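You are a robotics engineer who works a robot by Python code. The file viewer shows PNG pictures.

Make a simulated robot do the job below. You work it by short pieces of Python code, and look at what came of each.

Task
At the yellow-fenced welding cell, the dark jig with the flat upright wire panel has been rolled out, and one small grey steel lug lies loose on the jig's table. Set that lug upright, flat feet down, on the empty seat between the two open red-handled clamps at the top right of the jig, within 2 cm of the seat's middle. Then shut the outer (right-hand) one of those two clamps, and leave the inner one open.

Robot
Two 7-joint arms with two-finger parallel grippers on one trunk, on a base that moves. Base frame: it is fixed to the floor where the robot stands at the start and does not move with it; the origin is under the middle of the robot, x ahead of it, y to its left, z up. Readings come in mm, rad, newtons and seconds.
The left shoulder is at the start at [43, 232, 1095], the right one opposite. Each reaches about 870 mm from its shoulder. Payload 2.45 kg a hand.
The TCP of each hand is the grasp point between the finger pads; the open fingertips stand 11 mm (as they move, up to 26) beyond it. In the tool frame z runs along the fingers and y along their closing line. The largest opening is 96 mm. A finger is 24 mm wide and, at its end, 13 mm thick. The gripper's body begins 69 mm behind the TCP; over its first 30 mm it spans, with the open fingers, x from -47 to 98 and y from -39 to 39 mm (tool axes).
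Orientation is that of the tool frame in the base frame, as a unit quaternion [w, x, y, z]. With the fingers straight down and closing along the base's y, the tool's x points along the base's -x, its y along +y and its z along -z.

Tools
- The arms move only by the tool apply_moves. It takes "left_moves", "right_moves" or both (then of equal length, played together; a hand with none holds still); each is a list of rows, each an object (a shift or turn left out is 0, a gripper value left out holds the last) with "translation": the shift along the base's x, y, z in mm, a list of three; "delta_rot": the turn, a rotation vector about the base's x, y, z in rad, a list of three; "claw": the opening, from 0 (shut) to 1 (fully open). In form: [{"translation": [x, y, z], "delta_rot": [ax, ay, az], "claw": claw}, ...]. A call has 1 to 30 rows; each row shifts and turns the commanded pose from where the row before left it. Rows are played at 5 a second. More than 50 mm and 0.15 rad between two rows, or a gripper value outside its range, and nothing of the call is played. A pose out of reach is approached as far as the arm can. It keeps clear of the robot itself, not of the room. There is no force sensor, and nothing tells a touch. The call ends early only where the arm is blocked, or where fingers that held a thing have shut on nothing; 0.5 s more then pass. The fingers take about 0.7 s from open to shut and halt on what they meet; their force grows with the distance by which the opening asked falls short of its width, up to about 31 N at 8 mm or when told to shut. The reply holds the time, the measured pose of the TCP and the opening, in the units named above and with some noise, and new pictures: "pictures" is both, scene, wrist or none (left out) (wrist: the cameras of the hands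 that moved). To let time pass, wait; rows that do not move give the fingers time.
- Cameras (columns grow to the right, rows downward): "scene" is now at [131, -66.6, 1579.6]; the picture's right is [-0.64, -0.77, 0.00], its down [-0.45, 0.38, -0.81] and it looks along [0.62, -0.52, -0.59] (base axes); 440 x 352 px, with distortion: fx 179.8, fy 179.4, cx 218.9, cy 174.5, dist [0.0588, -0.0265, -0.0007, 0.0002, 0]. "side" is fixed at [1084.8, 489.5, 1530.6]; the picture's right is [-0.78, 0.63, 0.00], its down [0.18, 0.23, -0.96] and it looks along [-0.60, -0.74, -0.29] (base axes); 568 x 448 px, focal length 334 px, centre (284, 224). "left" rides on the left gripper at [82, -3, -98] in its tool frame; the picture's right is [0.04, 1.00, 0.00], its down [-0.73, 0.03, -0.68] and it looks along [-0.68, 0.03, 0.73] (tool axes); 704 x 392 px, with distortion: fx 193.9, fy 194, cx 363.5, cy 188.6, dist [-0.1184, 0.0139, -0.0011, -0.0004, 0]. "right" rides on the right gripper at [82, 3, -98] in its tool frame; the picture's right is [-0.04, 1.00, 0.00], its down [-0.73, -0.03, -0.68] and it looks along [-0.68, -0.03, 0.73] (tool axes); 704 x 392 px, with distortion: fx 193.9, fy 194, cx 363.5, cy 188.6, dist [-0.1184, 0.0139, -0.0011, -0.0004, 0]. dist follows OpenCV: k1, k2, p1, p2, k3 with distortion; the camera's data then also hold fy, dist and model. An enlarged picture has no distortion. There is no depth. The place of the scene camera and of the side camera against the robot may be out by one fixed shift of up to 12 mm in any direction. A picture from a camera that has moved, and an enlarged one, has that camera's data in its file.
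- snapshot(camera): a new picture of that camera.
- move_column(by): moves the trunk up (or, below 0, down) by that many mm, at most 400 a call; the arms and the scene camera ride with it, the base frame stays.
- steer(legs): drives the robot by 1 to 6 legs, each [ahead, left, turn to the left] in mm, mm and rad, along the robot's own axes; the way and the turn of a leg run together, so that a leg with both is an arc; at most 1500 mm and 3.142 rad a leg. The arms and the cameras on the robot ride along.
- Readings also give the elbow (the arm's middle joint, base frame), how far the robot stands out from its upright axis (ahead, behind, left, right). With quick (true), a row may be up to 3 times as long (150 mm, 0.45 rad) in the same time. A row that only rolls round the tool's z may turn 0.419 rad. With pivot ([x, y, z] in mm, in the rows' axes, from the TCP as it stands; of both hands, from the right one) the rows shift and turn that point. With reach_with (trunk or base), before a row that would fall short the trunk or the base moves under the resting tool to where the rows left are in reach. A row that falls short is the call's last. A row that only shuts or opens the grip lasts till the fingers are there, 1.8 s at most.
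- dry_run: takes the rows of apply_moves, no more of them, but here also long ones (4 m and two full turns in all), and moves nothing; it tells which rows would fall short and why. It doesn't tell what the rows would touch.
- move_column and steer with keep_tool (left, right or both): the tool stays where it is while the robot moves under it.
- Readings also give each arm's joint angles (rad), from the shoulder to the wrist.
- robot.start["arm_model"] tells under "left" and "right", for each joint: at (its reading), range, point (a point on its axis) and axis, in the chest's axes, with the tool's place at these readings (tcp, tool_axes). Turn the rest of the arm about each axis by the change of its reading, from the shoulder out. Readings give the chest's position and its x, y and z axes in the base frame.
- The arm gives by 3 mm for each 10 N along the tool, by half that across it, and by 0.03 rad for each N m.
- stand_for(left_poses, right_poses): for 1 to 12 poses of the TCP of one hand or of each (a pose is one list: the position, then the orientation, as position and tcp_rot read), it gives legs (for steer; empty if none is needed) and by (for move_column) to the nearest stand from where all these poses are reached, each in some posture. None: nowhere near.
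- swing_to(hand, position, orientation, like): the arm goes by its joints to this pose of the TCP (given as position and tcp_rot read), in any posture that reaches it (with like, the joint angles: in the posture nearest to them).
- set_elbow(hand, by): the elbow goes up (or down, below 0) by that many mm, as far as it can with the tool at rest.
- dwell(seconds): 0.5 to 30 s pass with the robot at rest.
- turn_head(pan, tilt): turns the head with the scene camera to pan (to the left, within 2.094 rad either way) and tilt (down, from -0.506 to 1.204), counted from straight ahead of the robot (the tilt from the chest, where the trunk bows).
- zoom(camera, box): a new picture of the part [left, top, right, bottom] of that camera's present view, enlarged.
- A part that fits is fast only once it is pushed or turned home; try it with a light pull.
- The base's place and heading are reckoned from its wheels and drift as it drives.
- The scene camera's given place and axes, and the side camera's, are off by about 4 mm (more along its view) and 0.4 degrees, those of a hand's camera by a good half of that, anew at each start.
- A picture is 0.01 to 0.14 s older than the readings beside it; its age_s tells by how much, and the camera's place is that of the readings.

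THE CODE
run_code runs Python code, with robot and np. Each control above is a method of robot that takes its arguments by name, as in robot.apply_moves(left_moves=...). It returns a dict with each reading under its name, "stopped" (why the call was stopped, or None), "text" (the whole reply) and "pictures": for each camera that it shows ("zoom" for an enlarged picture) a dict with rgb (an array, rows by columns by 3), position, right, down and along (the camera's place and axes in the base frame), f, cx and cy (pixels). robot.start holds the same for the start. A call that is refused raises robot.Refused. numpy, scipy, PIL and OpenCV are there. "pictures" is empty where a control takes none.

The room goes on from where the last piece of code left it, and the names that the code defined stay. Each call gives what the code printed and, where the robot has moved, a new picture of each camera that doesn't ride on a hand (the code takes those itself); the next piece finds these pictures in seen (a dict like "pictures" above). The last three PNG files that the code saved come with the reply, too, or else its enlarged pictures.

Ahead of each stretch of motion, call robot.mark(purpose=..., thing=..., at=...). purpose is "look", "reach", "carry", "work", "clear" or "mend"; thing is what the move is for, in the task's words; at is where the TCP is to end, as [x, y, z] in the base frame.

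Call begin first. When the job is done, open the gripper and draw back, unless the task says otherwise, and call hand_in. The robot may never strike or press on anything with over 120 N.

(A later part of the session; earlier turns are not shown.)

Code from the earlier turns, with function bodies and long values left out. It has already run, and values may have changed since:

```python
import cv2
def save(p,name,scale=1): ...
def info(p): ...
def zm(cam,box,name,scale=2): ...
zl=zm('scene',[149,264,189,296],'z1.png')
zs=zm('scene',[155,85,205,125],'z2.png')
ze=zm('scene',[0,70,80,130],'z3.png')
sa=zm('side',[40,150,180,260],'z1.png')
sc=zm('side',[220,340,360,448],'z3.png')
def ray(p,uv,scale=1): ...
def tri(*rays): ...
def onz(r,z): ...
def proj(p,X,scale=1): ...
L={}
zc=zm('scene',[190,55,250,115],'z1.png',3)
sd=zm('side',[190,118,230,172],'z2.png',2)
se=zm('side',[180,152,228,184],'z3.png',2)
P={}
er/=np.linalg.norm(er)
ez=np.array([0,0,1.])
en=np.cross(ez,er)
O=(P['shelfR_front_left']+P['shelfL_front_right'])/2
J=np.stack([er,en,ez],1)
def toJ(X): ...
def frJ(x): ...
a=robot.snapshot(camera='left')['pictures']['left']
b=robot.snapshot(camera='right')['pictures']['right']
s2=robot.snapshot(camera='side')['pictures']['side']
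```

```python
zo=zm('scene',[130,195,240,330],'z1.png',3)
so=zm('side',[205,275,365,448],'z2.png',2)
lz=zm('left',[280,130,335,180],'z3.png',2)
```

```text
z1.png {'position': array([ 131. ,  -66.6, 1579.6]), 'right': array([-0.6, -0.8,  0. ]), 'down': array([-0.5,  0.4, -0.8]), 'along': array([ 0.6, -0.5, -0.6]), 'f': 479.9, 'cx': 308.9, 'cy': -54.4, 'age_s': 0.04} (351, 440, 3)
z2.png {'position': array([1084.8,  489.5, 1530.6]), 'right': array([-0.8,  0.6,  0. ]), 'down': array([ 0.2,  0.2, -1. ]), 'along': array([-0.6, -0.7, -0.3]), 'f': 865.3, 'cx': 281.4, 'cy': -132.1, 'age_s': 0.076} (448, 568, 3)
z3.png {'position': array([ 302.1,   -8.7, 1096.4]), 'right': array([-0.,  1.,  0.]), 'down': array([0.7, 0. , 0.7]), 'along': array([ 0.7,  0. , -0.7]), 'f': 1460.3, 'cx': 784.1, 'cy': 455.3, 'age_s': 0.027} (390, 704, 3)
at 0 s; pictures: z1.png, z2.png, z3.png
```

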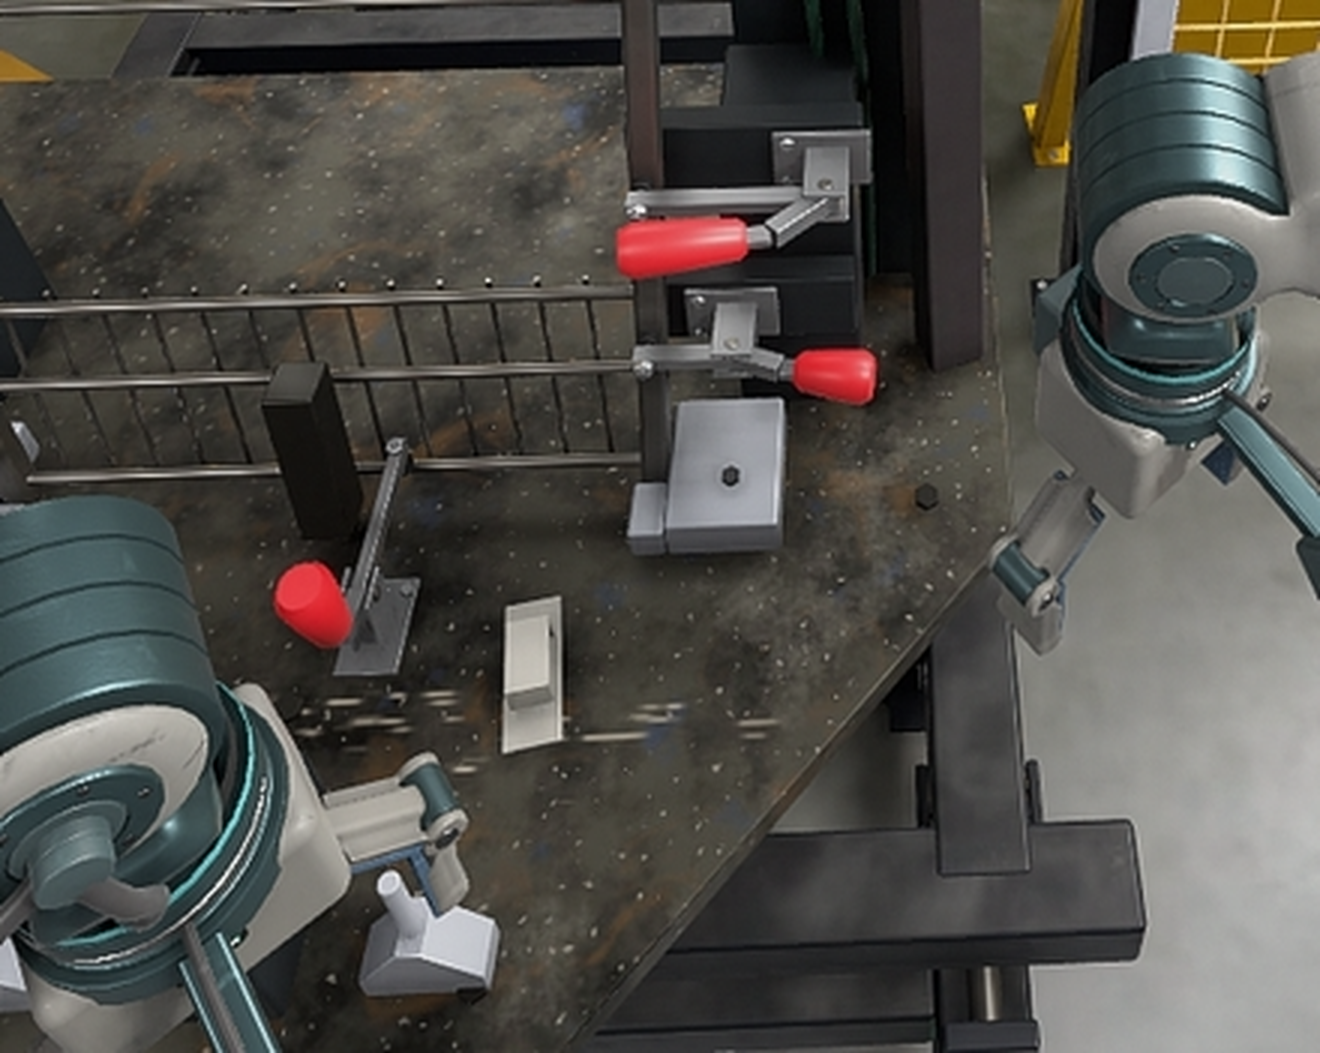

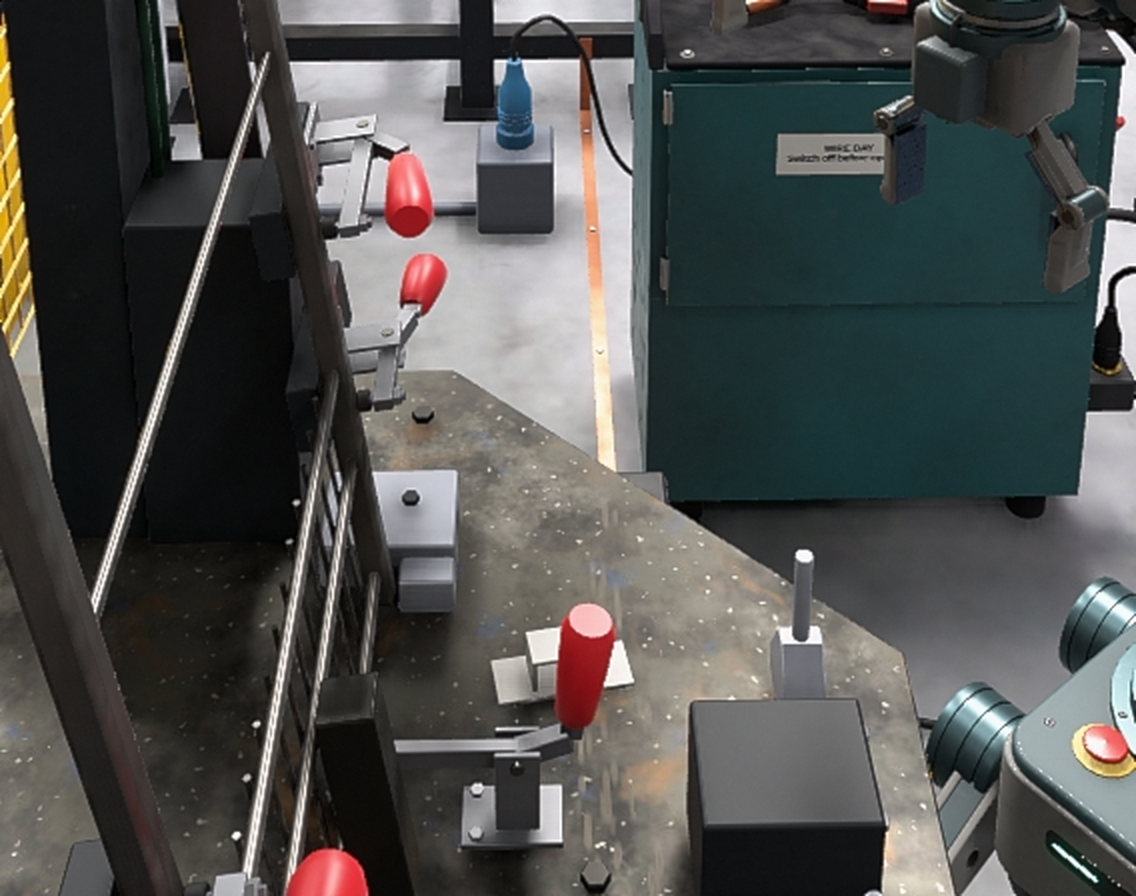

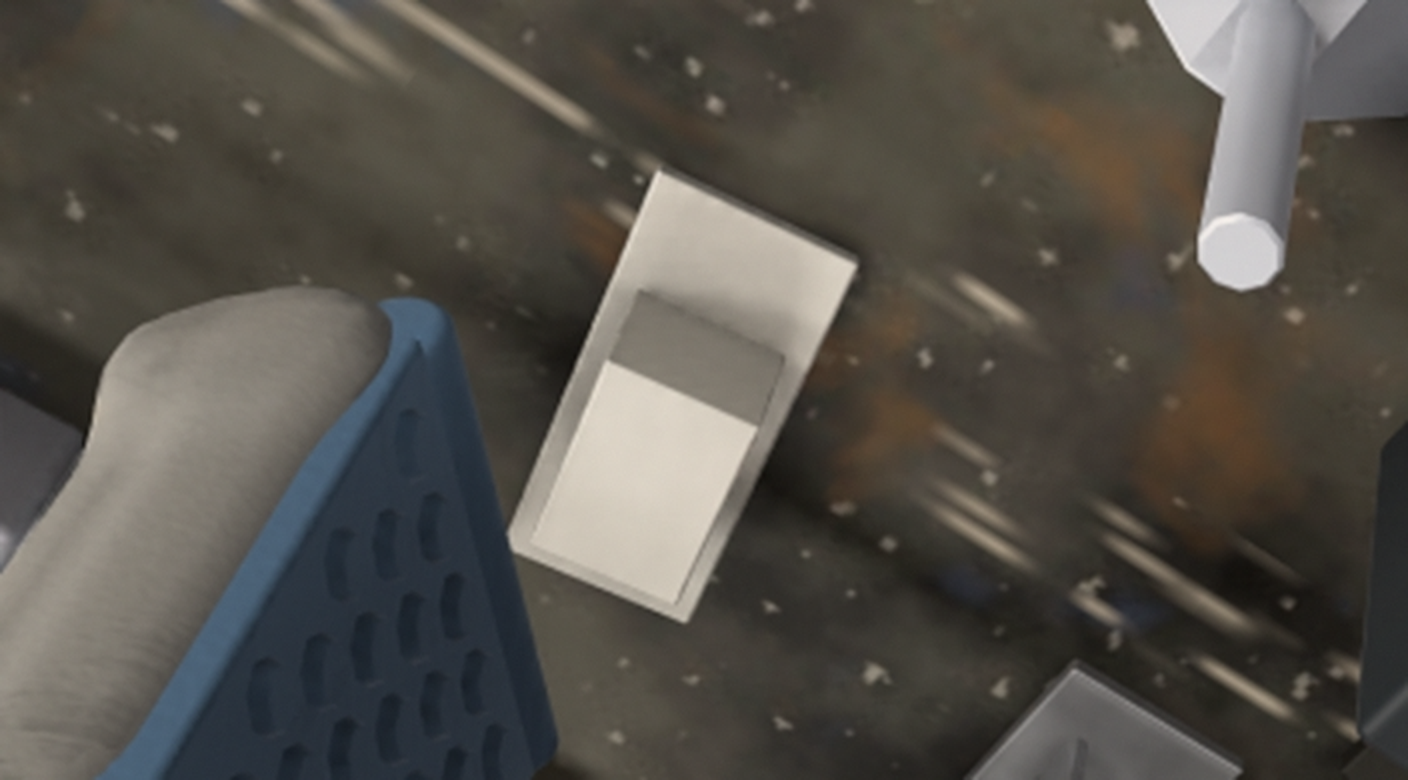

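```python
from scipy.optimize import least_squares
from scipy.spatial.transform import Rotation as Rot
for n,a,b in [('upper handle end',(622,250),(409,219)),('upper pivot',(826,184),(362,124)),('lower handle end',(872,376),(428,266)),('bolt block',(730,475),(410,496)),('block NR',(781,525),(457,471)),('bolt table',(926,495),(422,413)),('upright handle top',(300,587),(592,621)),('pin top',(389,882),(804,555)),('table corner',(1012,542),(453,371))]:
    X,e=tri(ray(zo,a,3),ray(so,b,2)); P[n]=X; print(n,X,toJ(X),e)
print('pin via left',tri(ray(zo,(389,882),3),ray(so,(804,555),2),ray(lz,(1241,251),2)))
lp={'NR':(659,171),'NL':(857,265),'FL':(686,622),'FR':(505,543),'tNR':(608,362),'tNL':(756,428),'tFL':(672,602),'tFR':(530,542)}
mod={'NR':(-40,-16,3),'NL':(-40,16,3),'FL':(40,16,3),'FR':(40,-16,3),'tNR':(-19.5,-12,24.5),'tNL':(-19.5,12,24.5),'tFL':(19.5,12,24.5),'tFR':(19.5,-12,24.5)}
def fitlug(views,x0=(571,-142,702,-0.49)):
    def f(x):
        R=Rot.from_rotvec([0,0,x[3]]).as_matrix(); r=[]
        for p,pts,sc_ in views:
            for k,uv in pts.items(): r+=list(proj(p,x[:3]+R@np.array(mod[k]),sc_)[0]-uv)
        return r
    s=least_squares(f,x0); return s.x[:3],np.degrees(s.x[3]),np.sqrt(np.mean(s.fun**2))
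print('left',fitlug([(lz,lp,2)]))
sp={'FL':(361,179),'FR':(513,149),'NR':(517,548),'NL':(351,586),'tFL':(362,222),'tFR':(479,201),'tNR':(480,396),'tNL':(357,422)}
dp={'FL':(419,595),'FR':(407,527),'NR':(613,497),'NL':(631,565),'tFL':(472,533),'tFR':(461,482)}
print('scene+side',fitlug([(zl,sp,2),(sc,dp,2)]))
print('left+side',fitlug([(lz,lp,2),(sc,dp,2)]))
print('all',fitlug([(lz,lp,2),(sc,dp,2),(zl,sp,2)]))
rz=zm('right',[330,125,530,235],'z1.png',2)
lz2=zm('left',[185,95,365,195],'z2.png',2)
```

```text
upper handle end [ 598.4 -253.3  966.2] [ -23.4 -104.2  966.2] [1.4, 1.4]
upper pivot [ 563.2 -359.   969.2] [ 81.7 -67.3 969.2] [1.2, 1.2]
lower handle end [ 519.4 -352.9  849.1] [ 103.7 -105.6  849.1] [1.2, 1.2]
bolt block [ 581.  -287.2  738.8] [ 14.1 -97.2 738.8] [2.0, 2.0]
block NR [ 538.6 -295.   730.8] [  46.2 -125.9  730.8] [1.9, 1.9]
bolt table [ 507.1 -382.9  706.7] [135.  -97.  706.7] [1.8, 1.8]
upright handle top [620.1 -59.4 834.9] [-190.  -205.8  834.9] [1.5, 1.5]
pin top [479.6 -41.1 808.9] [-118.4 -328.1  808.9] [2.2, 2.2]
table corner [ 455.7 -411.3  698.2] [ 188.9 -120.2  698.2] [5.9, 5.9]
pin via left (array([477.1, -40.6, 805.5]), [2.9, 4.6, 5.4])
left (array([ 570. , -142.3,  689.6]), np.float64(-28.27892526174229), np.float64(1.5682480692904144))
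scene+side (array([ 571.3, -141.9,  702.3]), np.float64(-28.26703364136869), np.float64(4.40278548182034))
left+side (array([ 567.2, -141.6,  694.9]), np.float64(-28.571048582751622), np.float64(11.108621079499875))
all (array([ 570.3, -142.3,  694.5]), np.float64(-28.388134800688896), np.float64(14.543069137786901))
z1.png {'position': array([ 230.5, -324.8, 1096.4]), 'right': array([0., 1., 0.]), 'down': array([ 0.7, -0. ,  0.7]), 'along': array([ 0.7, -0. , -0.7]), 'f': 614.0, 'cx': 109.2, 'cy': 225.3, 'age_s': 0.044} (390, 704, 3)
z2.png {'position': array([ 302.1,   -8.7, 1096.4]), 'right': array([-0.,  1.,  0.]), 'down': array([0.7, 0. , 0.7]), 'along': array([ 0.7,  0. , -0.7]), 'f': 652.3, 'cx': 698.9, 'cy': 365.3, 'age_s': 0.027} (390, 704, 3)
at 0 s; pictures: z1.png, z2.png
```

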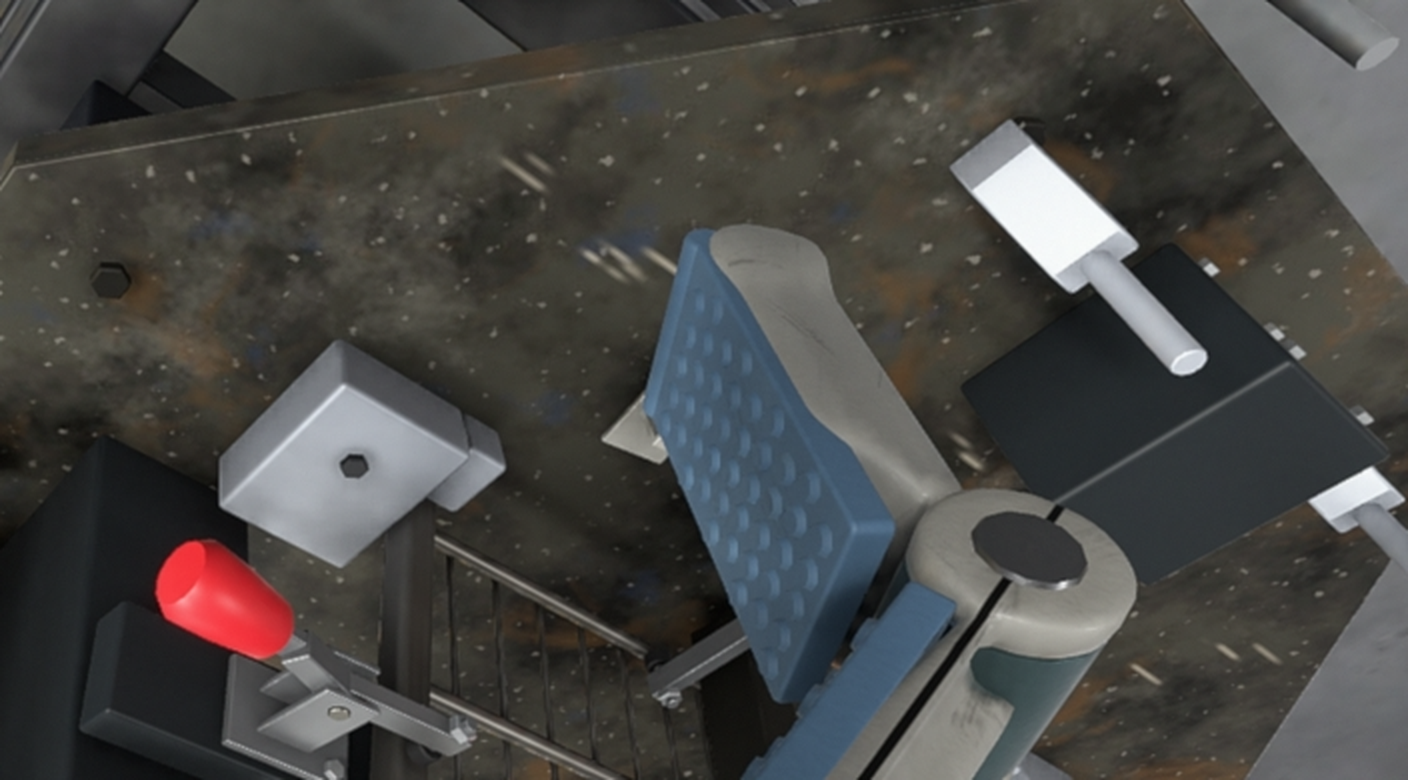

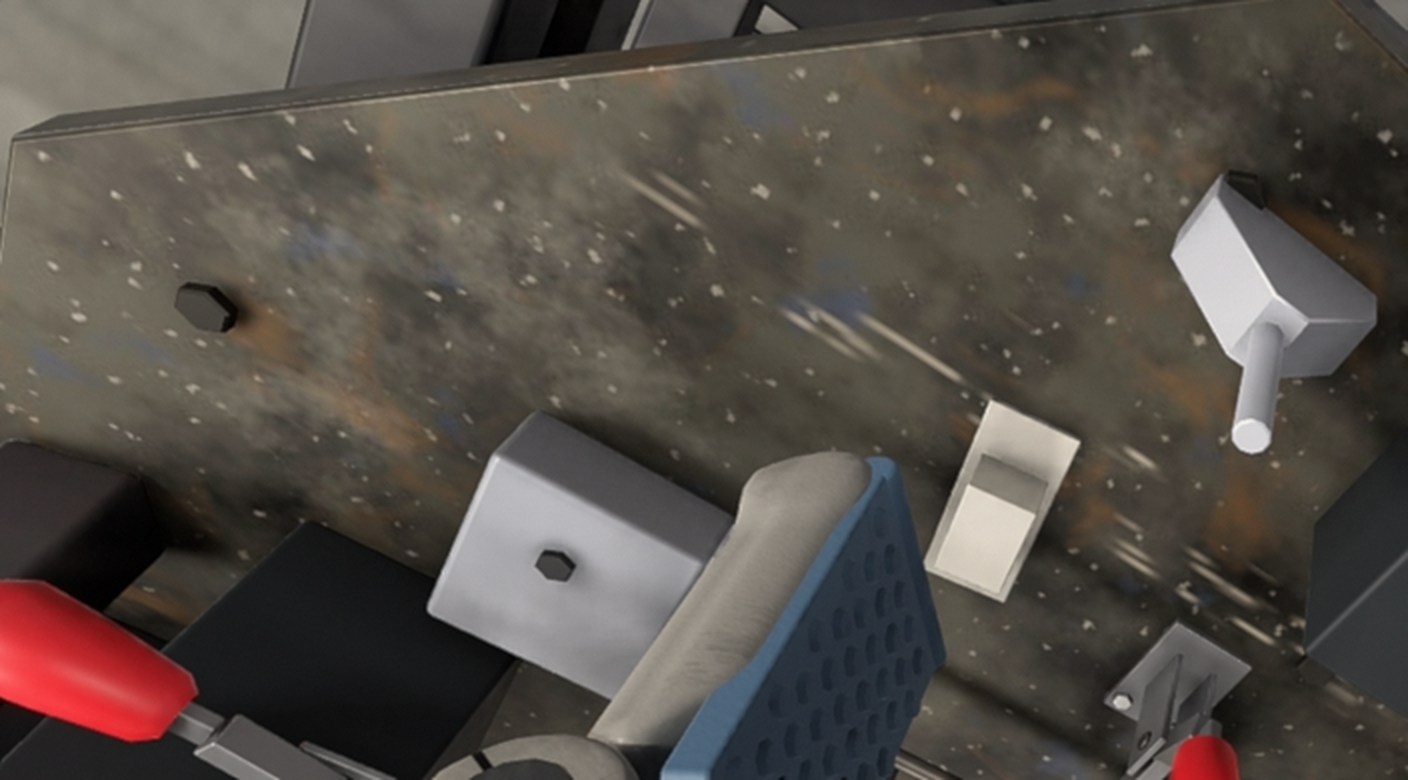

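```python
for n,a,b,ref in [('bolt table',(110,282),(200,307),P['bolt table']),('bolt block',(354,466),(553,566),P['bolt block']),('pin',(1188,361),(1251,435),P['pin top']),('FR',(602,438),(923,566),L['FR']),('FL',(660,463),(1003,601),L['FL']),('blockNR',(344,382),(494,456),P['block NR'])]:
    X,e=tri(ray(rz,a,2),ray(lz2,b,2)); print(n,X,e,'diff',X-ref)

# arm model
AM=robot.start['arm_model']
def chestT(st):
    return np.array(st['chest position']),np.array(st['chest axes']).T
def fk(hand,q,cp,cR):
    m=AM[hand]; R=np.eye(3); t=np.zeros(3); pts=[]
    for i in range(7):
        p=np.array(m['point'][i]); a=np.array(m['axis'][i]); a=a/np.linalg.norm(a)
        pts.append(cp+cR@(R@p+t))
        Ri=Rot.from_rotvec(a*(q[i]-m['at'][i])).as_matrix()
        t=t+R@(p-Ri@p); R=R@Ri
    return cp+cR@(R@np.array(m['tcp'])+t), cR@R@np.array(m['tool_axes']).T, np.array(pts)
st=robot.start
p_,R_,pts=fk('right',st['right_joint angles'],*chestT(st)); print(p_,R_,pts,sep='\n')
print('in tool frame',(pts-p_)@R_)
R0=np.diag([-1,1,-1.])
def ori(yaw,tilt,roll=0):
    return Rot.from_euler('z',yaw,degrees=True).as_matrix()@Rot.from_euler('y',-tilt,degrees=True).as_matrix()@R0@Rot.from_euler('z',roll,degrees=True).as_matrix()
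def quat(R):
    x,y,z,w=Rot.from_matrix(R).as_quat(); return [w,x,y,z]
def Rq(q): return Rot.from_quat([q[1],q[2],q[3],q[0]]).as_matrix()
print(ori(0,25)*100)
za=zm('scene',[215,190,300,290],'z1.png',3)
sa2=zm('side',[280,165,420,340],'z2.png',2)
```

```text
bolt table [ 498.3 -375.3  706.5] [1.9, 1.9] diff [-8.7  7.6 -0.2]
bolt block [ 572.1 -282.1  735.8] [1.3, 1.3] diff [-8.8  5.1 -3. ]
pin [473.7 -38.4 803.9] [1.3, 1.3] diff [-5.9  2.7 -5. ]
FR [ 592.1 -171.5  702. ] [1.3, 1.3] diff [-7.7  4.1 -4. ]
FL [ 606.1 -144.2  703.8] [1.5, 1.5] diff [-8.8  3.6 -2.2]
blockNR [ 532.4 -287.1  731.2] [0.9, 0.9] diff [-6.3  8.   0.4]
[ 309.7 -324.4 1001.7]
[[-1. -0.  0.]
 [-0.  1.  0.]
 [-0.  0. -1.]]
[[  43.5 -161.1 1095.6]
 [  43.6 -232.1 1095.5]
 [  44.8 -324.8 1140.1]
 [  77.1 -538.1 1250.3]
 [ 166.1 -480.9 1246. ]
 [ 309.2 -324.5 1208.3]
 [ 309.4 -324.4 1153.3]]
in tool frame [[ 265.7  163.7  -94.4]
 [ 265.8   92.7  -94.4]
 [ 264.6   -0.  -139. ]
 [ 232.3 -213.3 -249.2]
 [ 143.2 -156.2 -244.7]
 [   0.    -0.  -206.6]
 [  -0.     0.1 -151.6]]
[[-90.6   0.   42.3]
 [  0.  100.    0. ]
 [-42.3   0.  -90.6]]
z1.png {'position': array([ 131. ,  -66.6, 1579.6]), 'right': array([-0.6, -0.8,  0. ]), 'down': array([-0.5,  0.4, -0.8]), 'along': array([ 0.6, -0.5, -0.6]), 'f': 641.7, 'cx': 83.7, 'cy': -55.1, 'age_s': 0.04} (351, 440, 3)
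z2.png {'position': array([1084.8,  489.5, 1530.6]), 'right': array([-0.8,  0.6,  0. ]), 'down': array([ 0.2,  0.2, -1. ]), 'along': array([-0.6, -0.7, -0.3]), 'f': 855.4, 'cx': 115.0, 'cy': 151.0, 'age_s': 0.076} (448, 568, 3)
at 0 s; pictures: z1.png, z2.png
```

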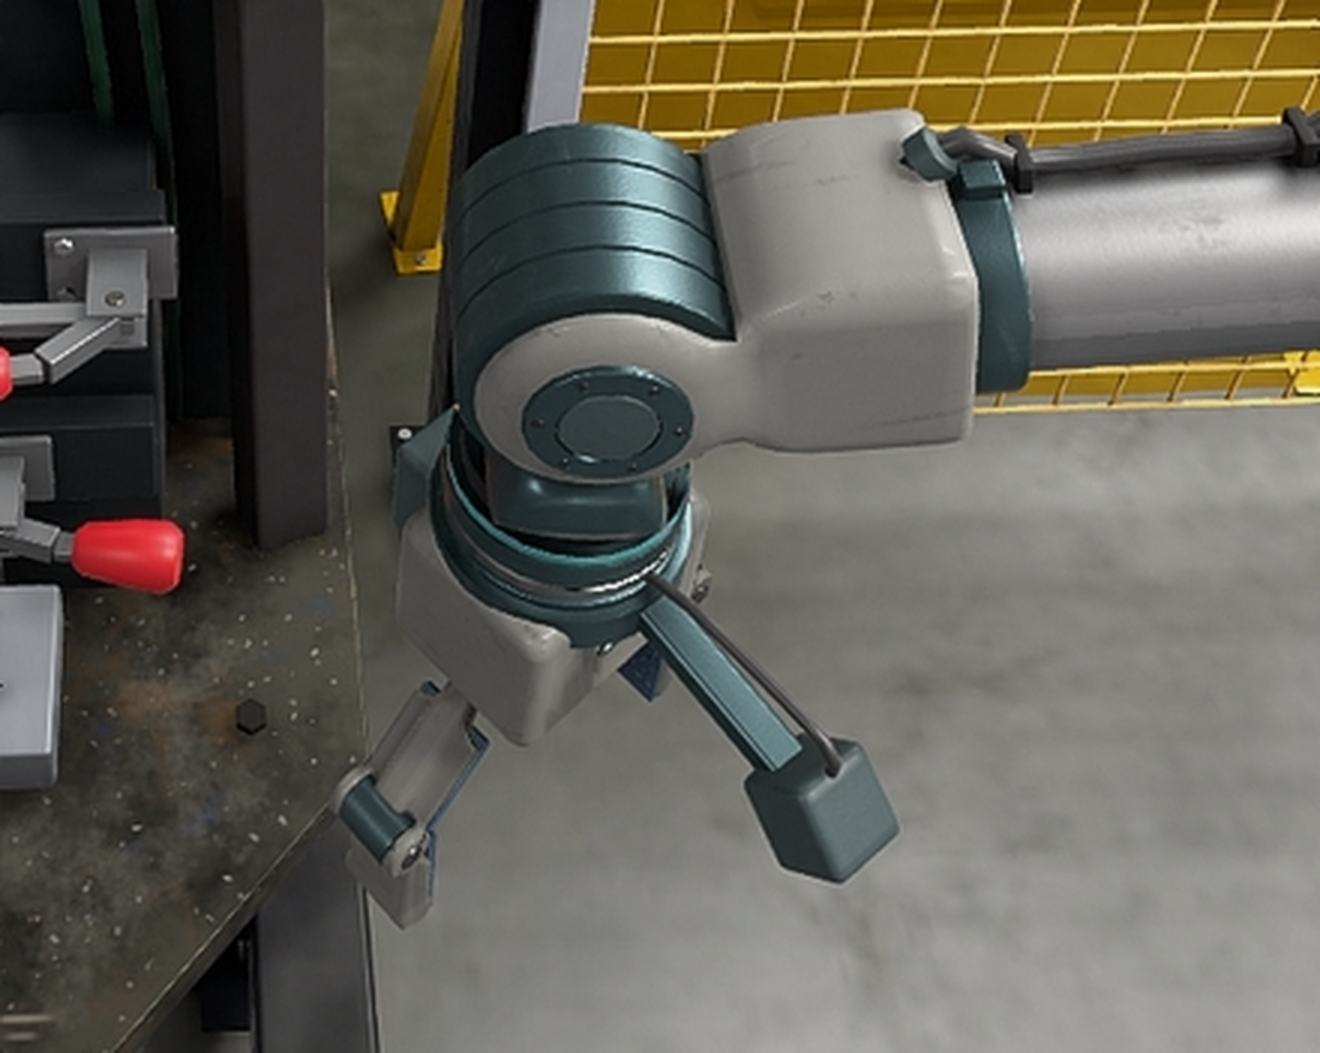

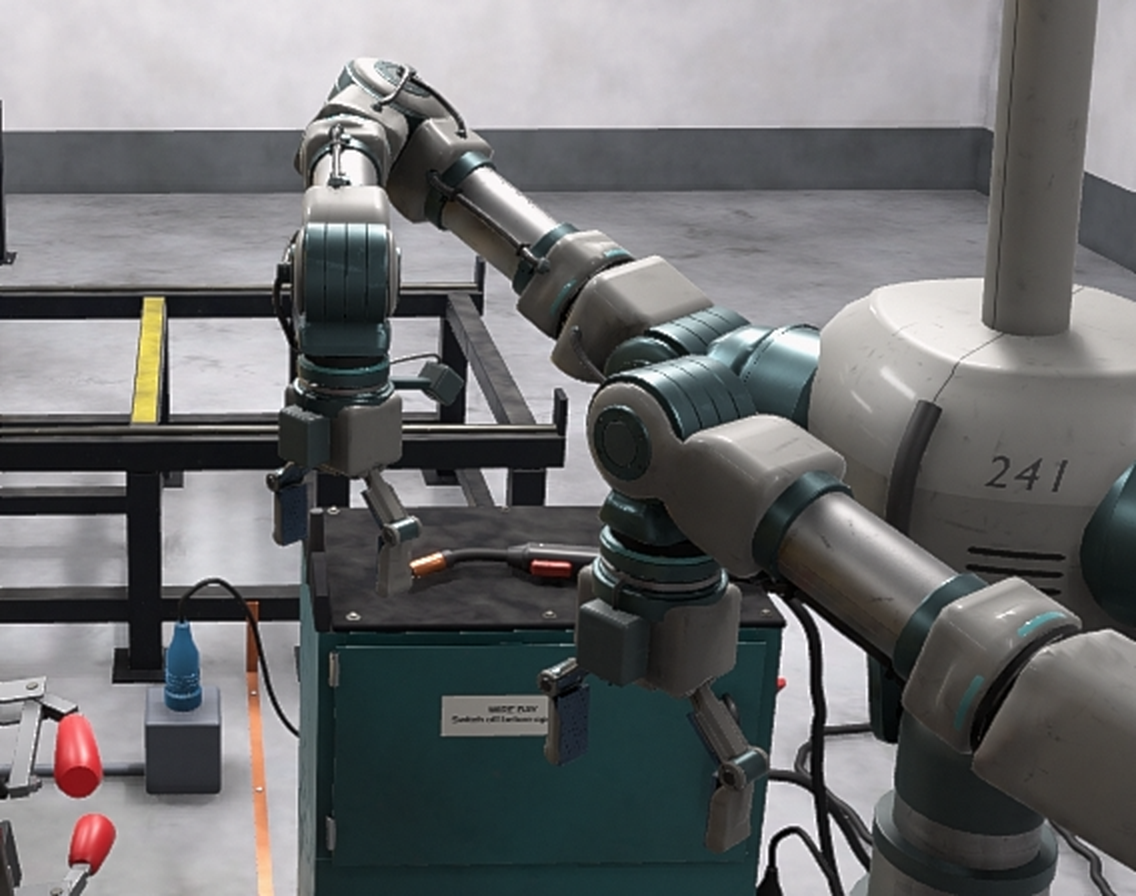

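```python
off=np.array([-7.5,4,-3])
lug=np.array([571.3,-141.9,702.3])+off
seat=frJ([0,26.6,1415.7])+off
YJ=np.degrees(np.arctan2(en[1],en[0])); YP=-28.3+90
print(lug,seat)
for th in [15,20,25,30]:
    Rp=ori(YP,th); Rs=ori(YJ,th)
    pp=lug+[0,0,17]-18*Rp[:,2]; ps=seat+[0,0,17]-18*Rs[:,2]
    r1=robot.stand_for(right_poses=[list(pp)+quat(Rp)])
    r2=robot.stand_for(right_poses=[list(ps)+quat(Rs),list(ps+[0,0,20])+quat(Rs)])
    print(th,r1['text'],'|',r2['text'])
    cur=np.array(st['right_position'])
    r=robot.dry_run(right_moves=[{'translation':list(pp-cur),'delta_rot':list(Rot.from_matrix(Rp@R0.T).as_rotvec())}]); print(r['text'])
# floor things
for n,uv in [('rail corner',(737,72)),('wheel',(788,72)),('wheelL',(958,75)),('rail corner2',(792,125))]:
    print(n,onz(ray(b if isinstance(b,dict) else robot.snapshot(camera='right')['pictures']['right'],uv,2),20))
```

```text
[ 563.8 -137.9  699.3] [ 679.9 -347.9 1412.7]
15 legs: []
by: 0.0 | legs: [[225.0, 150.0, 0.0]]
by: 300.0
right hand would fall short: row 1 (row 1: joint 1, 2 at its end (1 is at the shoulder); short by 58.0 mm and 0.157 rad; another posture of the arm reaches the last pose; with reach_with the robot looks for a place from which the rows are in reach)
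20 legs: []
by: 0.0 | legs: [[150.0, 75.0, 0.0]]
by: 300.0
right hand would fall short: row 1 (row 1: joint 1, 2 at its end (1 is at the shoulder); short by 47.0 mm and 0.122 rad; another posture of the arm reaches the last pose; with reach_with the robot looks for a place from which the rows are in reach)
25 legs: []
by: 0.0 | legs: [[150.0, 75.0, 0.0]]
by: 300.0
right hand would fall short: row 1 (row 1: joint 1, 2 at its end (1 is at the shoulder); short by 37.0 mm and 0.105 rad; another posture of the arm reaches the last pose; with reach_with the robot looks for a place from which the rows are in reach)
30 legs: []
by: 0.0 | legs: [[150.0, 75.0, 0.0]]
by: 300.0
right hand would fall short: row 1 (row 1: joint 1, 2 at its end (1 is at the shoulder); short by 31.0 mm and 0.087 rad; another posture of the arm reaches the last pose; with reach_with the robot looks for a place from which the rows are in reach)
rail corner [ 275.  -300.6   20. ]
wheel [ 277.5 -183.4   20. ]
wheelL [272.1 225.8  20. ]
rail corner2 [ 392.2 -169.    20. ]
at 0 s; pictures: scene, side
```

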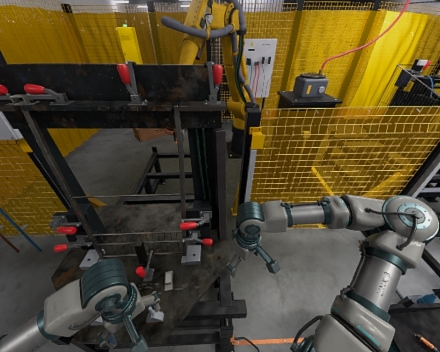

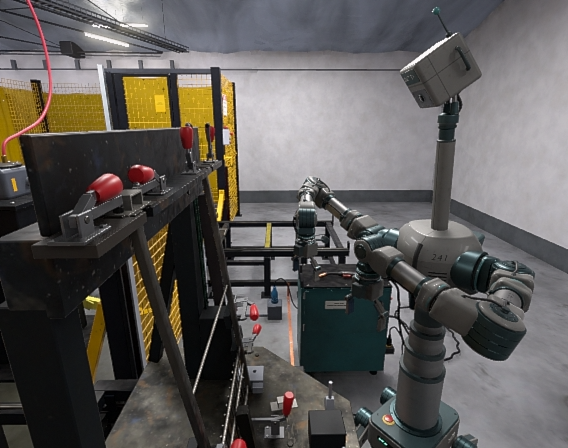

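```python
for roll in [0,180]:
  for th in [35,40,45,50,55,60,70,80,90]:
    Rs=ori(YJ,th,roll); ps=seat+[0,0,17]-18*Rs[:,2]
    r2=robot.stand_for(right_poses=[list(ps)+quat(Rs),list(ps+[0,0,15])+quat(Rs)])
    print(roll,th,r2['text'].replace('\n',' '))
m=AM['right']; pt=np.array(m['point'])
print(np.linalg.norm(pt[3]-pt[1]),np.linalg.norm(pt[5]-pt[3]))
for q4 in [0.035,0.1,0.2,0.3,0.5,0.7]:
    q=list(m['at']); q[3]=q4; _,_,pp_=fk('right',q,*chestT(st)); print(q4,np.linalg.norm(pp_[5]-pp_[1]))
rb=zm('right',[290,0,540,140],'z1.png',2)
sb2=zm('side',[330,200,568,448],'z2.png',2)
```

```text
0 35 legs: [[75.0, 0.0, 0.0]] by: 300.0
0 40 legs: [[75.0, 0.0, 0.0]] by: 300.0
0 45 legs: [[75.0, 0.0, 0.0]] by: 300.0
0 50 legs: [[75.0, 0.0, 0.0]] by: 200.0
0 55 legs: [[75.0, 0.0, 0.0]] by: 200.0
0 60 legs: [] by: 300.0
0 70 legs: [[75.0, 0.0, 0.0]] by: 100.0
0 80 legs: [] by: 200.0
0 90 legs: [[75.0, 0.0, 0.0]] by: 0.0
180 35 legs: [[75.0, 0.0, 0.0]] by: 300.0
180 40 legs: [[75.0, 0.0, 0.0]] by: 300.0
180 45 legs: [[75.0, 0.0, 0.0]] by: 300.0
180 50 legs: [[75.0, 0.0, 0.0]] by: 200.0
180 55 legs: [[75.0, 0.0, 0.0]] by: 200.0
180 60 legs: [] by: 300.0
180 70 legs: [[75.0, 0.0, 0.0]] by: 100.0
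180 80 legs: [] by: 200.0
180 90 legs: [[75.0, 0.0, 0.0]] by: 0.0
344.522655278285 318.21415744746497
0.035 660.9000371086571
0.1 662.1536132296952
0.2 662.7184592578502
0.3 661.6293533962321
0.5 654.5043378676966
0.7 640.850063641432
z1.png {'position': array([ 230.5, -324.8, 1096.4]), 'right': array([0., 1., 0.]), 'down': array([ 0.7, -0. ,  0.7]), 'along': array([ 0.7, -0. , -0.7]), 'f': 391.0, 'cx': 207.6, 'cy': 489.8, 'age_s': 0.044} (390, 704, 3)
z2.png {'position': array([1084.8,  489.5, 1530.6]), 'right': array([-0.8,  0.6,  0. ]), 'down': array([ 0.2,  0.2, -1. ]), 'along': array([-0.6, -0.7, -0.3]), 'f': 603.6, 'cx': 55.0, 'cy': 43.4, 'age_s': 0.076} (448, 568, 3)
at 0 s; pictures: scene, side, z1.png, z2.png
```

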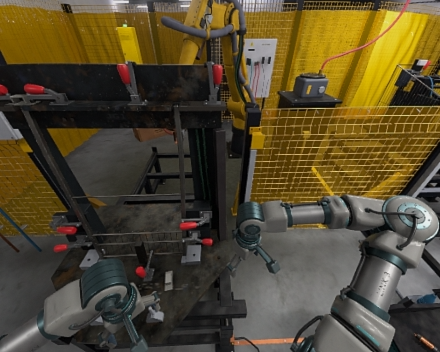

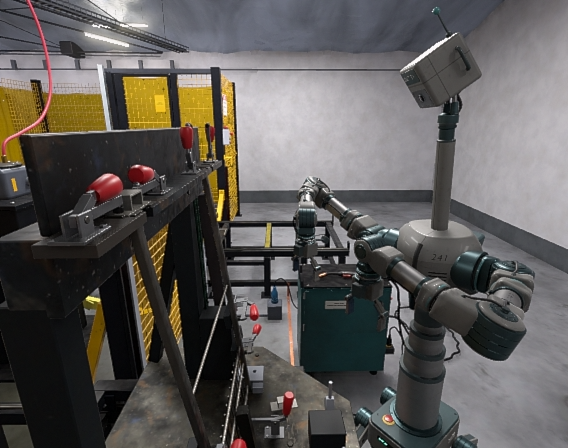

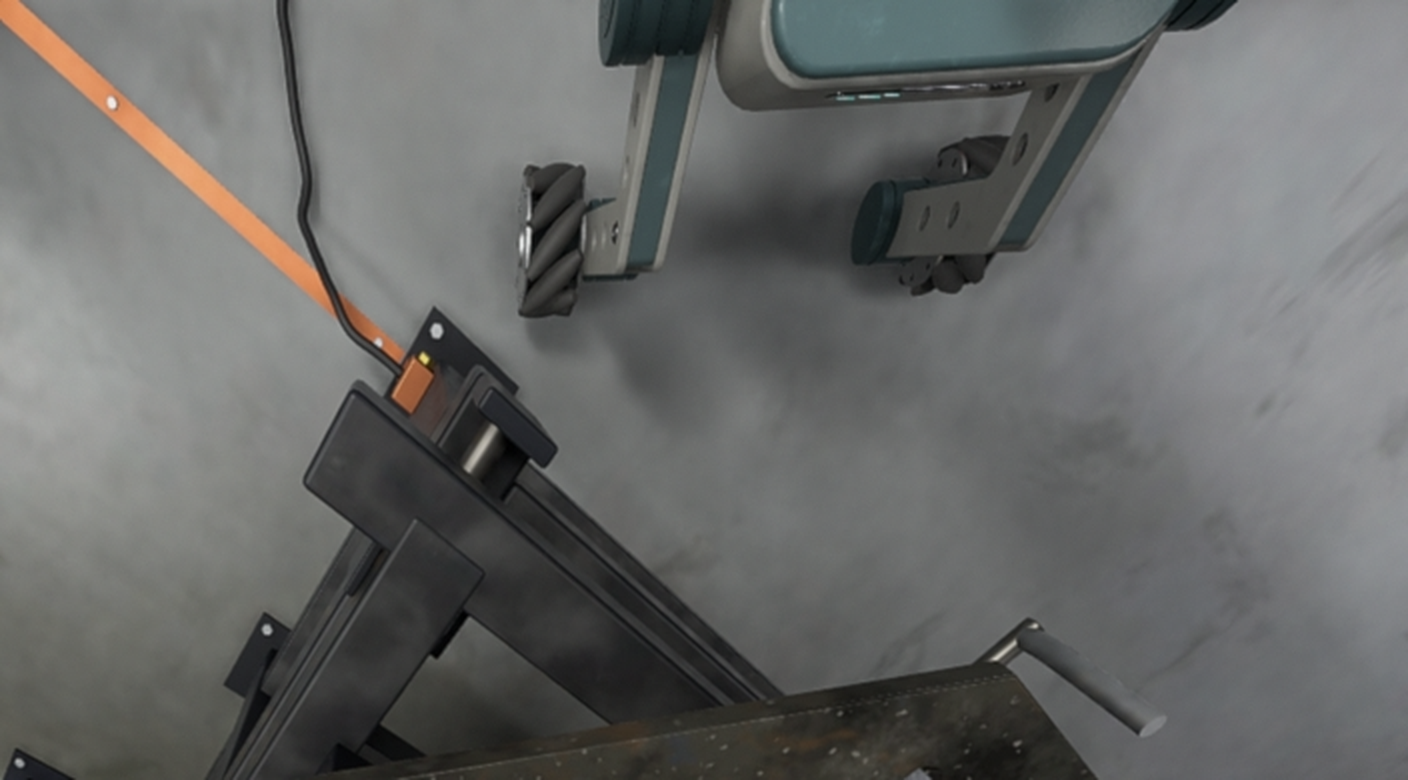

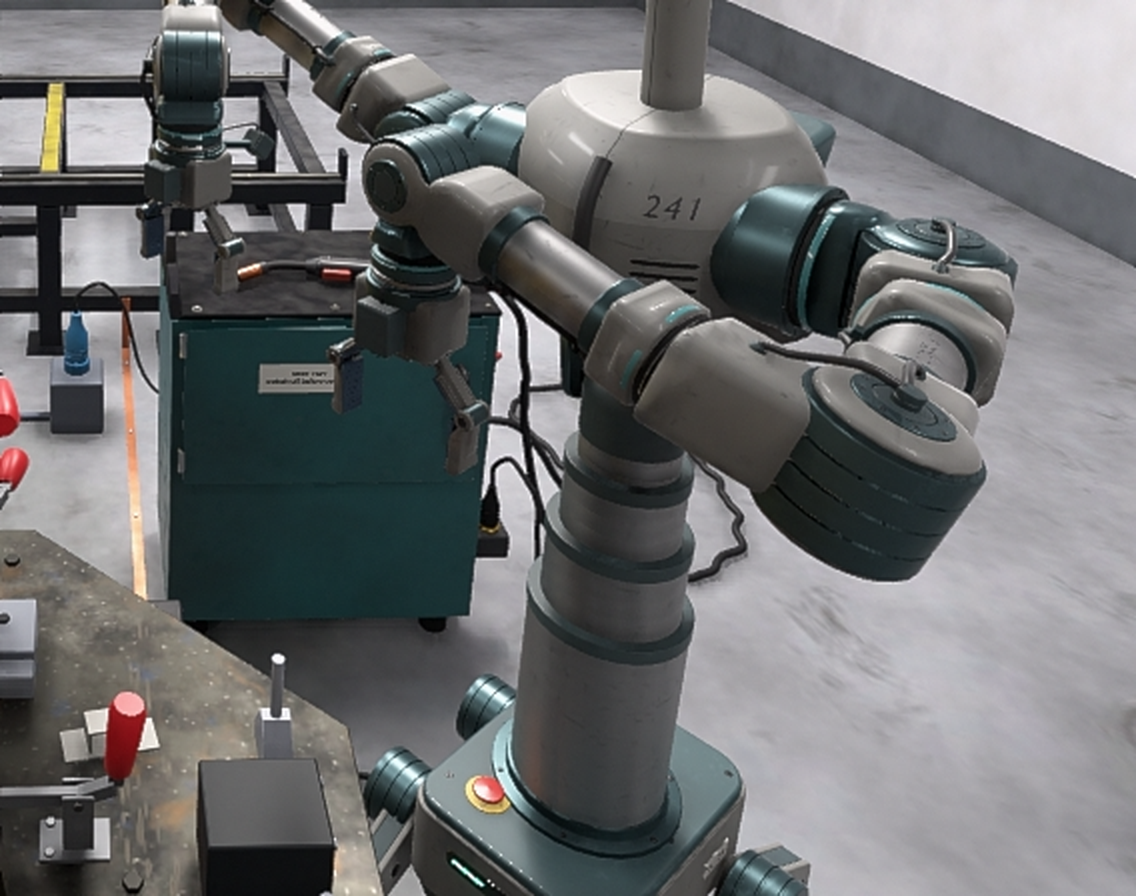

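```python
def rows_via(p0,Ra,ways):
    out=[]
    for p,R in ways:
        out.append({'translation':[float(v) for v in (np.array(p)-p0)],'delta_rot':[float(v) for v in Rot.from_matrix(R@Ra.T).as_rotvec()]}); p0,Ra=np.array(p),R
    return out
cur=np.array(st['right_position']); Rc=Rq(st['right_tcp_rot'])
for th in [15,20,25,30,35,45,60,90]:
    Rs=ori(YJ,th); ps=seat+[0,0,17]-18*Rs[:,2]
    r=robot.dry_run(right_moves=rows_via(cur,Rc,[(ps-100*en,Rs),(ps+[0,0,15],Rs)])); print(th,r['text'])
for x in [560,600,640,660,680,700]:
    r=robot.dry_run(right_moves=rows_via(cur,Rc,[([x,-232,889],R0)])); print(x-43.6,r['text'])
```

```text
15 right hand would fall short: row 1, 2 (row 1: joint 2, 6 at its end (1 is at the shoulder); short by 174.0 mm and 0.227 rad; no clear posture reaches the last pose from here; it does with the base 100.0 mm ahead and 0.0 to the left and the trunk moved by 300.0; with reach_with the robot looks for a place from which the rows are in reach)
20 right hand would fall short: row 1, 2 (row 1: joint 2, 6 at its end (1 is at the shoulder); short by 164.0 mm and 0.227 rad; the last pose is in reach with the trunk moved by 300.0 mm; with reach_with the robot looks for a place from which the rows are in reach)
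25 right hand would fall short: row 1, 2 (row 1: joint 2, 6 at its end (1 is at the shoulder); short by 154.0 mm and 0.227 rad; the last pose is in reach with the trunk moved by 250.0 mm; with reach_with the robot looks for a place from which the rows are in reach)
30 right hand would fall short: row 1, 2 (row 1: joint 2, 6 at its end (1 is at the shoulder); short by 143.0 mm and 0.227 rad; the last pose is in reach with the trunk moved by 250.0 mm; with reach_with the robot looks for a place from which the rows are in reach)
35 right hand would fall short: row 1, 2 (row 1: joint 2, 6 at its end (1 is at the shoulder); short by 133.0 mm and 0.209 rad; the last pose is in reach with the trunk moved by 300.0 mm; with reach_with the robot looks for a place from which the rows are in reach)
45 right hand would fall short: row 1, 2 (row 1: joint 2, 6 at its end (1 is at the shoulder); short by 113.0 mm and 0.227 rad; the last pose is in reach with the trunk moved by 200.0 mm; with reach_with the robot looks for a place from which the rows are in reach)
60 right hand would fall short: row 1, 2 (row 1: joint 2 at its end (1 is at the shoulder); short by 80.0 mm and 0.175 rad; the last pose is in reach with the trunk moved by 100.0 mm; with reach_with the robot looks for a place from which the rows are in reach)
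90 right hand would fall short: row 2 (row 2: joint 2 at its end (1 is at the shoulder); short by 89.0 mm and 0.0 rad; another posture of the arm reaches the last pose; with reach_with the robot looks for a place from which the rows are in reach)
516.4 every row is in reach
556.4 every row is in reach
596.4 right hand would fall short: row 1 (row 1: joint 1, 2 at its end (1 is at the shoulder); short by 36.0 mm and 0.0 rad; another posture of the arm reaches the last pose; with reach_with the robot looks for a place from which the rows are in reach)
616.4 right hand would fall short: row 1 (row 1: joint 1, 2 at its end (1 is at the shoulder); short by 56.0 mm and 0.0 rad; another posture of the arm reaches the last pose; with reach_with the robot looks for a place from which the rows are in reach)
636.4 right hand would fall short: row 1 (row 1: joint 1, 2 at its end (1 is at the shoulder); short by 74.0 mm and 0.0 rad; another posture of the arm reaches the last pose; with reach_with the robot looks for a place from which the rows are in reach)
656.4 right hand would fall short: row 1 (row 1: joint 1, 2 at its end (1 is at the shoulder); short by 90.0 mm and 0.0 rad; another posture of the arm reaches the last pose; with reach_with the robot looks for a place from which the rows are in reach)
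at 0 s; pictures: scene, side
```

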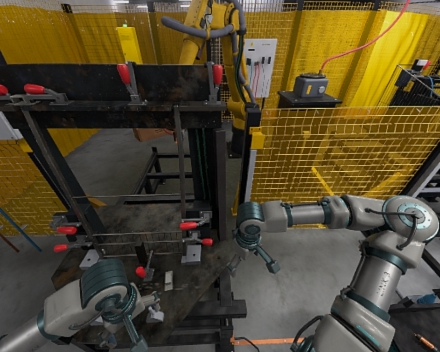

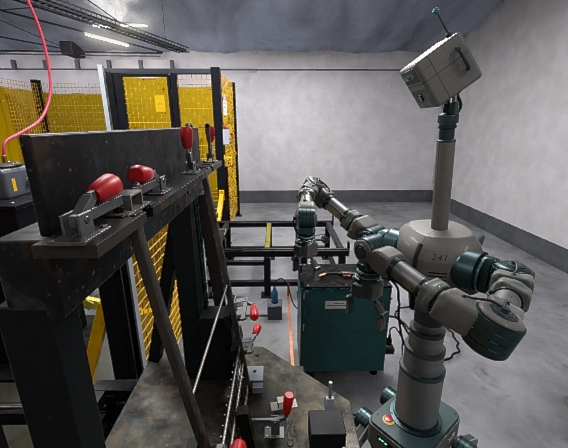

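```python
np.set_printoptions(precision=2,suppress=True)
rng=np.array(AM['right']['range'])
def ik(p,R,q0,cp,cR,elz=None):
    def f(q):
        a,B,pts=fk('right',q,cp,cR)
        r=list(a-p)+list(200*Rot.from_matrix(B@R.T).as_rotvec())+list(0.05*(q-np.array(q0)))
        if elz is not None: r.append(0.05*(pts[3][2]-elz))
        return r
    s=least_squares(f,np.clip(q0,rng[:,0]+1e-3,rng[:,1]-1e-3),bounds=(rng[:,0],rng[:,1]))
    return s.x,np.linalg.norm(s.fun[:6]),fk('right',s.x,cp,cR)[2]
def tJ(X): return toJ(np.array(X)-off)
def fJ(x): return frJ(x)+off
TH=25
Rp=ori(YP,TH); pg=lug+[0,0,17]-18*Rp[:,2]
cp,cR=chestT(st)
pre=pg-60*en+[0,0,75]+15*er
print(pg,pre,tJ(pg),tJ(pre))
q0=np.array(st['right_joint angles'])
for ez_ in [880,950,1020,1090]:
    q,e,pts=ik(pre,Rp,[1,0.7,1,1.4,2,-1.2,0.8],cp,cR,ez_); print('pre',q,round(e,2),pts[3],tJ(pts[3]),tJ(pts[5]))
    q2,e,pts=ik(pg,Rp,q,cp,cR,ez_-40); print(' g ',q2,round(e,2),pts[3],tJ(pts[3]),tJ(pts[5]))
    if ez_ in (950,1020):
        for s_ in np.linspace(0,1,9):
            a,B,pts=fk('right',q0+(q-q0)*s_,cp,cR); print('     ',a,'J tcp',tJ(a),'wrist',tJ(pts[5]),'elbow',tJ(pts[3]))
Rs=ori(YJ,TH); ps=seat+[0,0,17]-18*Rs[:,2]
for ez_ in [1450,1500,1550]:
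    q,e,pts=ik(ps+[0,0,15],Rs,[1.8,0.4,1,1.0,2,-1.5,0.8],cp+[0,0,300],cR,ez_); print('seat',q,round(e,2),pts[3])
```

```text
[ 560.19 -144.6   732.61] [ 503.58 -119.7   807.61] [ -87.35 -192.58  735.61] [ -72.35 -252.58  810.61]
pre [ 0.8   0.58 -0.7   1.91  1.03 -1.57 -0.2 ] 0.0 [ 250.05 -404.19  880.  ] [ 307.82 -278.71  883.  ] [  13.82 -238.27  997.82]
 g  [ 0.68  0.4  -0.51  1.59  0.86 -1.53 -0.54] 0.0 [ 240.33 -353.33  840.  ] [ 273.57 -317.55  843.  ] [  -1.18 -178.29  922.82]
pre [ 1.06  0.75 -1.07  1.91  1.19 -1.32 -0.07] 0.0 [ 270.5  -446.64  949.99] [ 328.85 -236.55  952.99] [  13.82 -238.26  997.82]
 g  [ 0.93  0.64 -0.97  1.59  1.14 -1.24 -0.35] 0.0 [ 267.64 -416.71  910.  ] [ 306.94 -257.15  913.  ] [  -1.18 -178.28  922.82]
      [ 309.71 -324.41 1001.71] J tcp [ 208.21 -280.42 1004.71] wrist [ 208.59 -280.78 1211.29] elbow [ 519.6  -333.41 1253.25]
      [ 333.61 -347.62  983.58] J tcp [ 211.92 -247.32  986.58] wrist [ 238.03 -246.94 1191.51] elbow [ 545.02 -330.07 1201.5 ]
      [ 357.37 -359.44  956.52] J tcp [ 206.71 -221.3   959.52] wrist [ 254.38 -218.92 1160.51] elbow [ 554.91 -322.56 1146.56]
      [ 382.81 -355.92  923.71] J tcp [ 188.34 -203.35  926.71] wrist [ 253.09 -197.37 1122.79] elbow [ 548.8  -310.91 1092.52]
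      [ 410.24 -335.18  889.59] J tcp [ 155.15 -194.37  892.59] wrist [ 232.34 -183.53 1083.9 ] elbow [ 527.27 -295.9  1043.4 ]
      [ 438.37 -297.74  858.54] J tcp [ 108.32 -195.07  861.54] wrist [ 193.29 -179.16 1049.17] elbow [ 491.86 -278.93 1002.7 ]
      [ 464.82 -246.3   833.83] J tcp [  51.46 -205.67  836.83] wrist [ 139.86 -186.12 1022.52] elbow [ 444.94 -261.91  973.14]
      [ 487.1  -185.23  816.93] J tcp [ -10.45 -225.46  819.93] wrist [  77.85 -205.76 1005.65] elbow [ 389.5  -247.04  956.39]
      [ 503.58 -119.7   807.61] J tcp [ -72.35 -252.58  810.61] wrist [  13.82 -238.26  997.82] elbow [ 328.85 -236.55  952.99]
pre [ 1.37  0.82 -1.48  1.91  1.32 -1.08  0.01] 0.0 [ 288.66 -462.17 1019.98] [ 330.   -212.68 1022.98] [  13.82 -238.25  997.82]
 g  [ 1.23  0.73 -1.44  1.59  1.34 -0.99 -0.26] 0.0 [ 294.01 -438.59  980.  ] [ 308.08 -222.89  983.  ] [  -1.18 -178.27  922.82]
      [ 309.71 -324.41 1001.71] J tcp [ 208.21 -280.42 1004.71] wrist [ 208.59 -280.78 1211.29] elbow [ 519.6  -333.41 1253.25]
      [ 333.14 -346.46  982.57] J tcp [ 211.29 -248.4   985.57] wrist [ 241.7  -245.72 1189.88] elbow [ 547.22 -333.6  1203.57]
      [ 357.53 -354.67  954.65] J tcp [ 202.84 -224.1   957.65] wrist [ 258.89 -217.59 1156.38] elbow [ 557.73 -326.73 1150.6 ]
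      [ 384.48 -345.32  921.93] J tcp [ 178.94 -208.52  924.93] wrist [ 255.   -196.74 1116.65] elbow [ 550.75 -312.92 1099.85]
      [ 413.39 -317.79  889.35] J tcp [ 139.47 -202.53  892.35] wrist [ 229.19 -184.41 1077.55] elbow [ 527.39 -293.47 1056.57]
      [ 441.76 -274.89  860.83] J tcp [  88.19 -206.38  863.83] wrist [ 184.97 -182.25 1044.74] elbow [ 490.01 -270.66 1025.11]
      [ 466.72 -222.42  838.14] J tcp [  31.42 -218.8   841.14] wrist [ 129.05 -191.35 1021.12] elbow [ 442.01 -247.46 1008.43]
      [ 486.86 -168.02  820.84] J tcp [ -23.91 -236.2   823.84] wrist [  69.53 -211.07 1006.36] elbow [ 387.32 -227.1  1007.84]
      [ 503.58 -119.7   807.61] J tcp [ -72.35 -252.58  810.61] wrist [  13.82 -238.25  997.82] elbow [ 330.   -212.68 1022.98]
pre [ 1.7   0.79 -1.89  1.91  1.45 -0.84  0.06] 0.0 [ 305.02 -456.43 1089.98] [ 315.45 -203.27 1092.98] [  13.82 -238.25  997.82]
 g  [ 1.55  0.71 -1.9   1.59  1.56 -0.73 -0.22] 0.0 [ 319.77 -432.96 1050.  ] [ 287.86 -205.98 1053.  ] [  -1.18 -178.27  922.82]
seat [ 1.79  0.42 -0.77  0.92  0.65 -2.01  0.79] 0.01 [ 361.63 -351.63 1452.65]
seat [ 2.    0.52 -1.32  0.92  1.15 -1.83  0.94] 0.0 [ 337.6  -378.22 1499.98]
seat [ 2.23  0.52 -1.86  0.92  1.57 -1.62  0.98] 0.0 [ 315.19 -377.31 1549.97]
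at 0 s; pictures: none, as the robot has not moved
```

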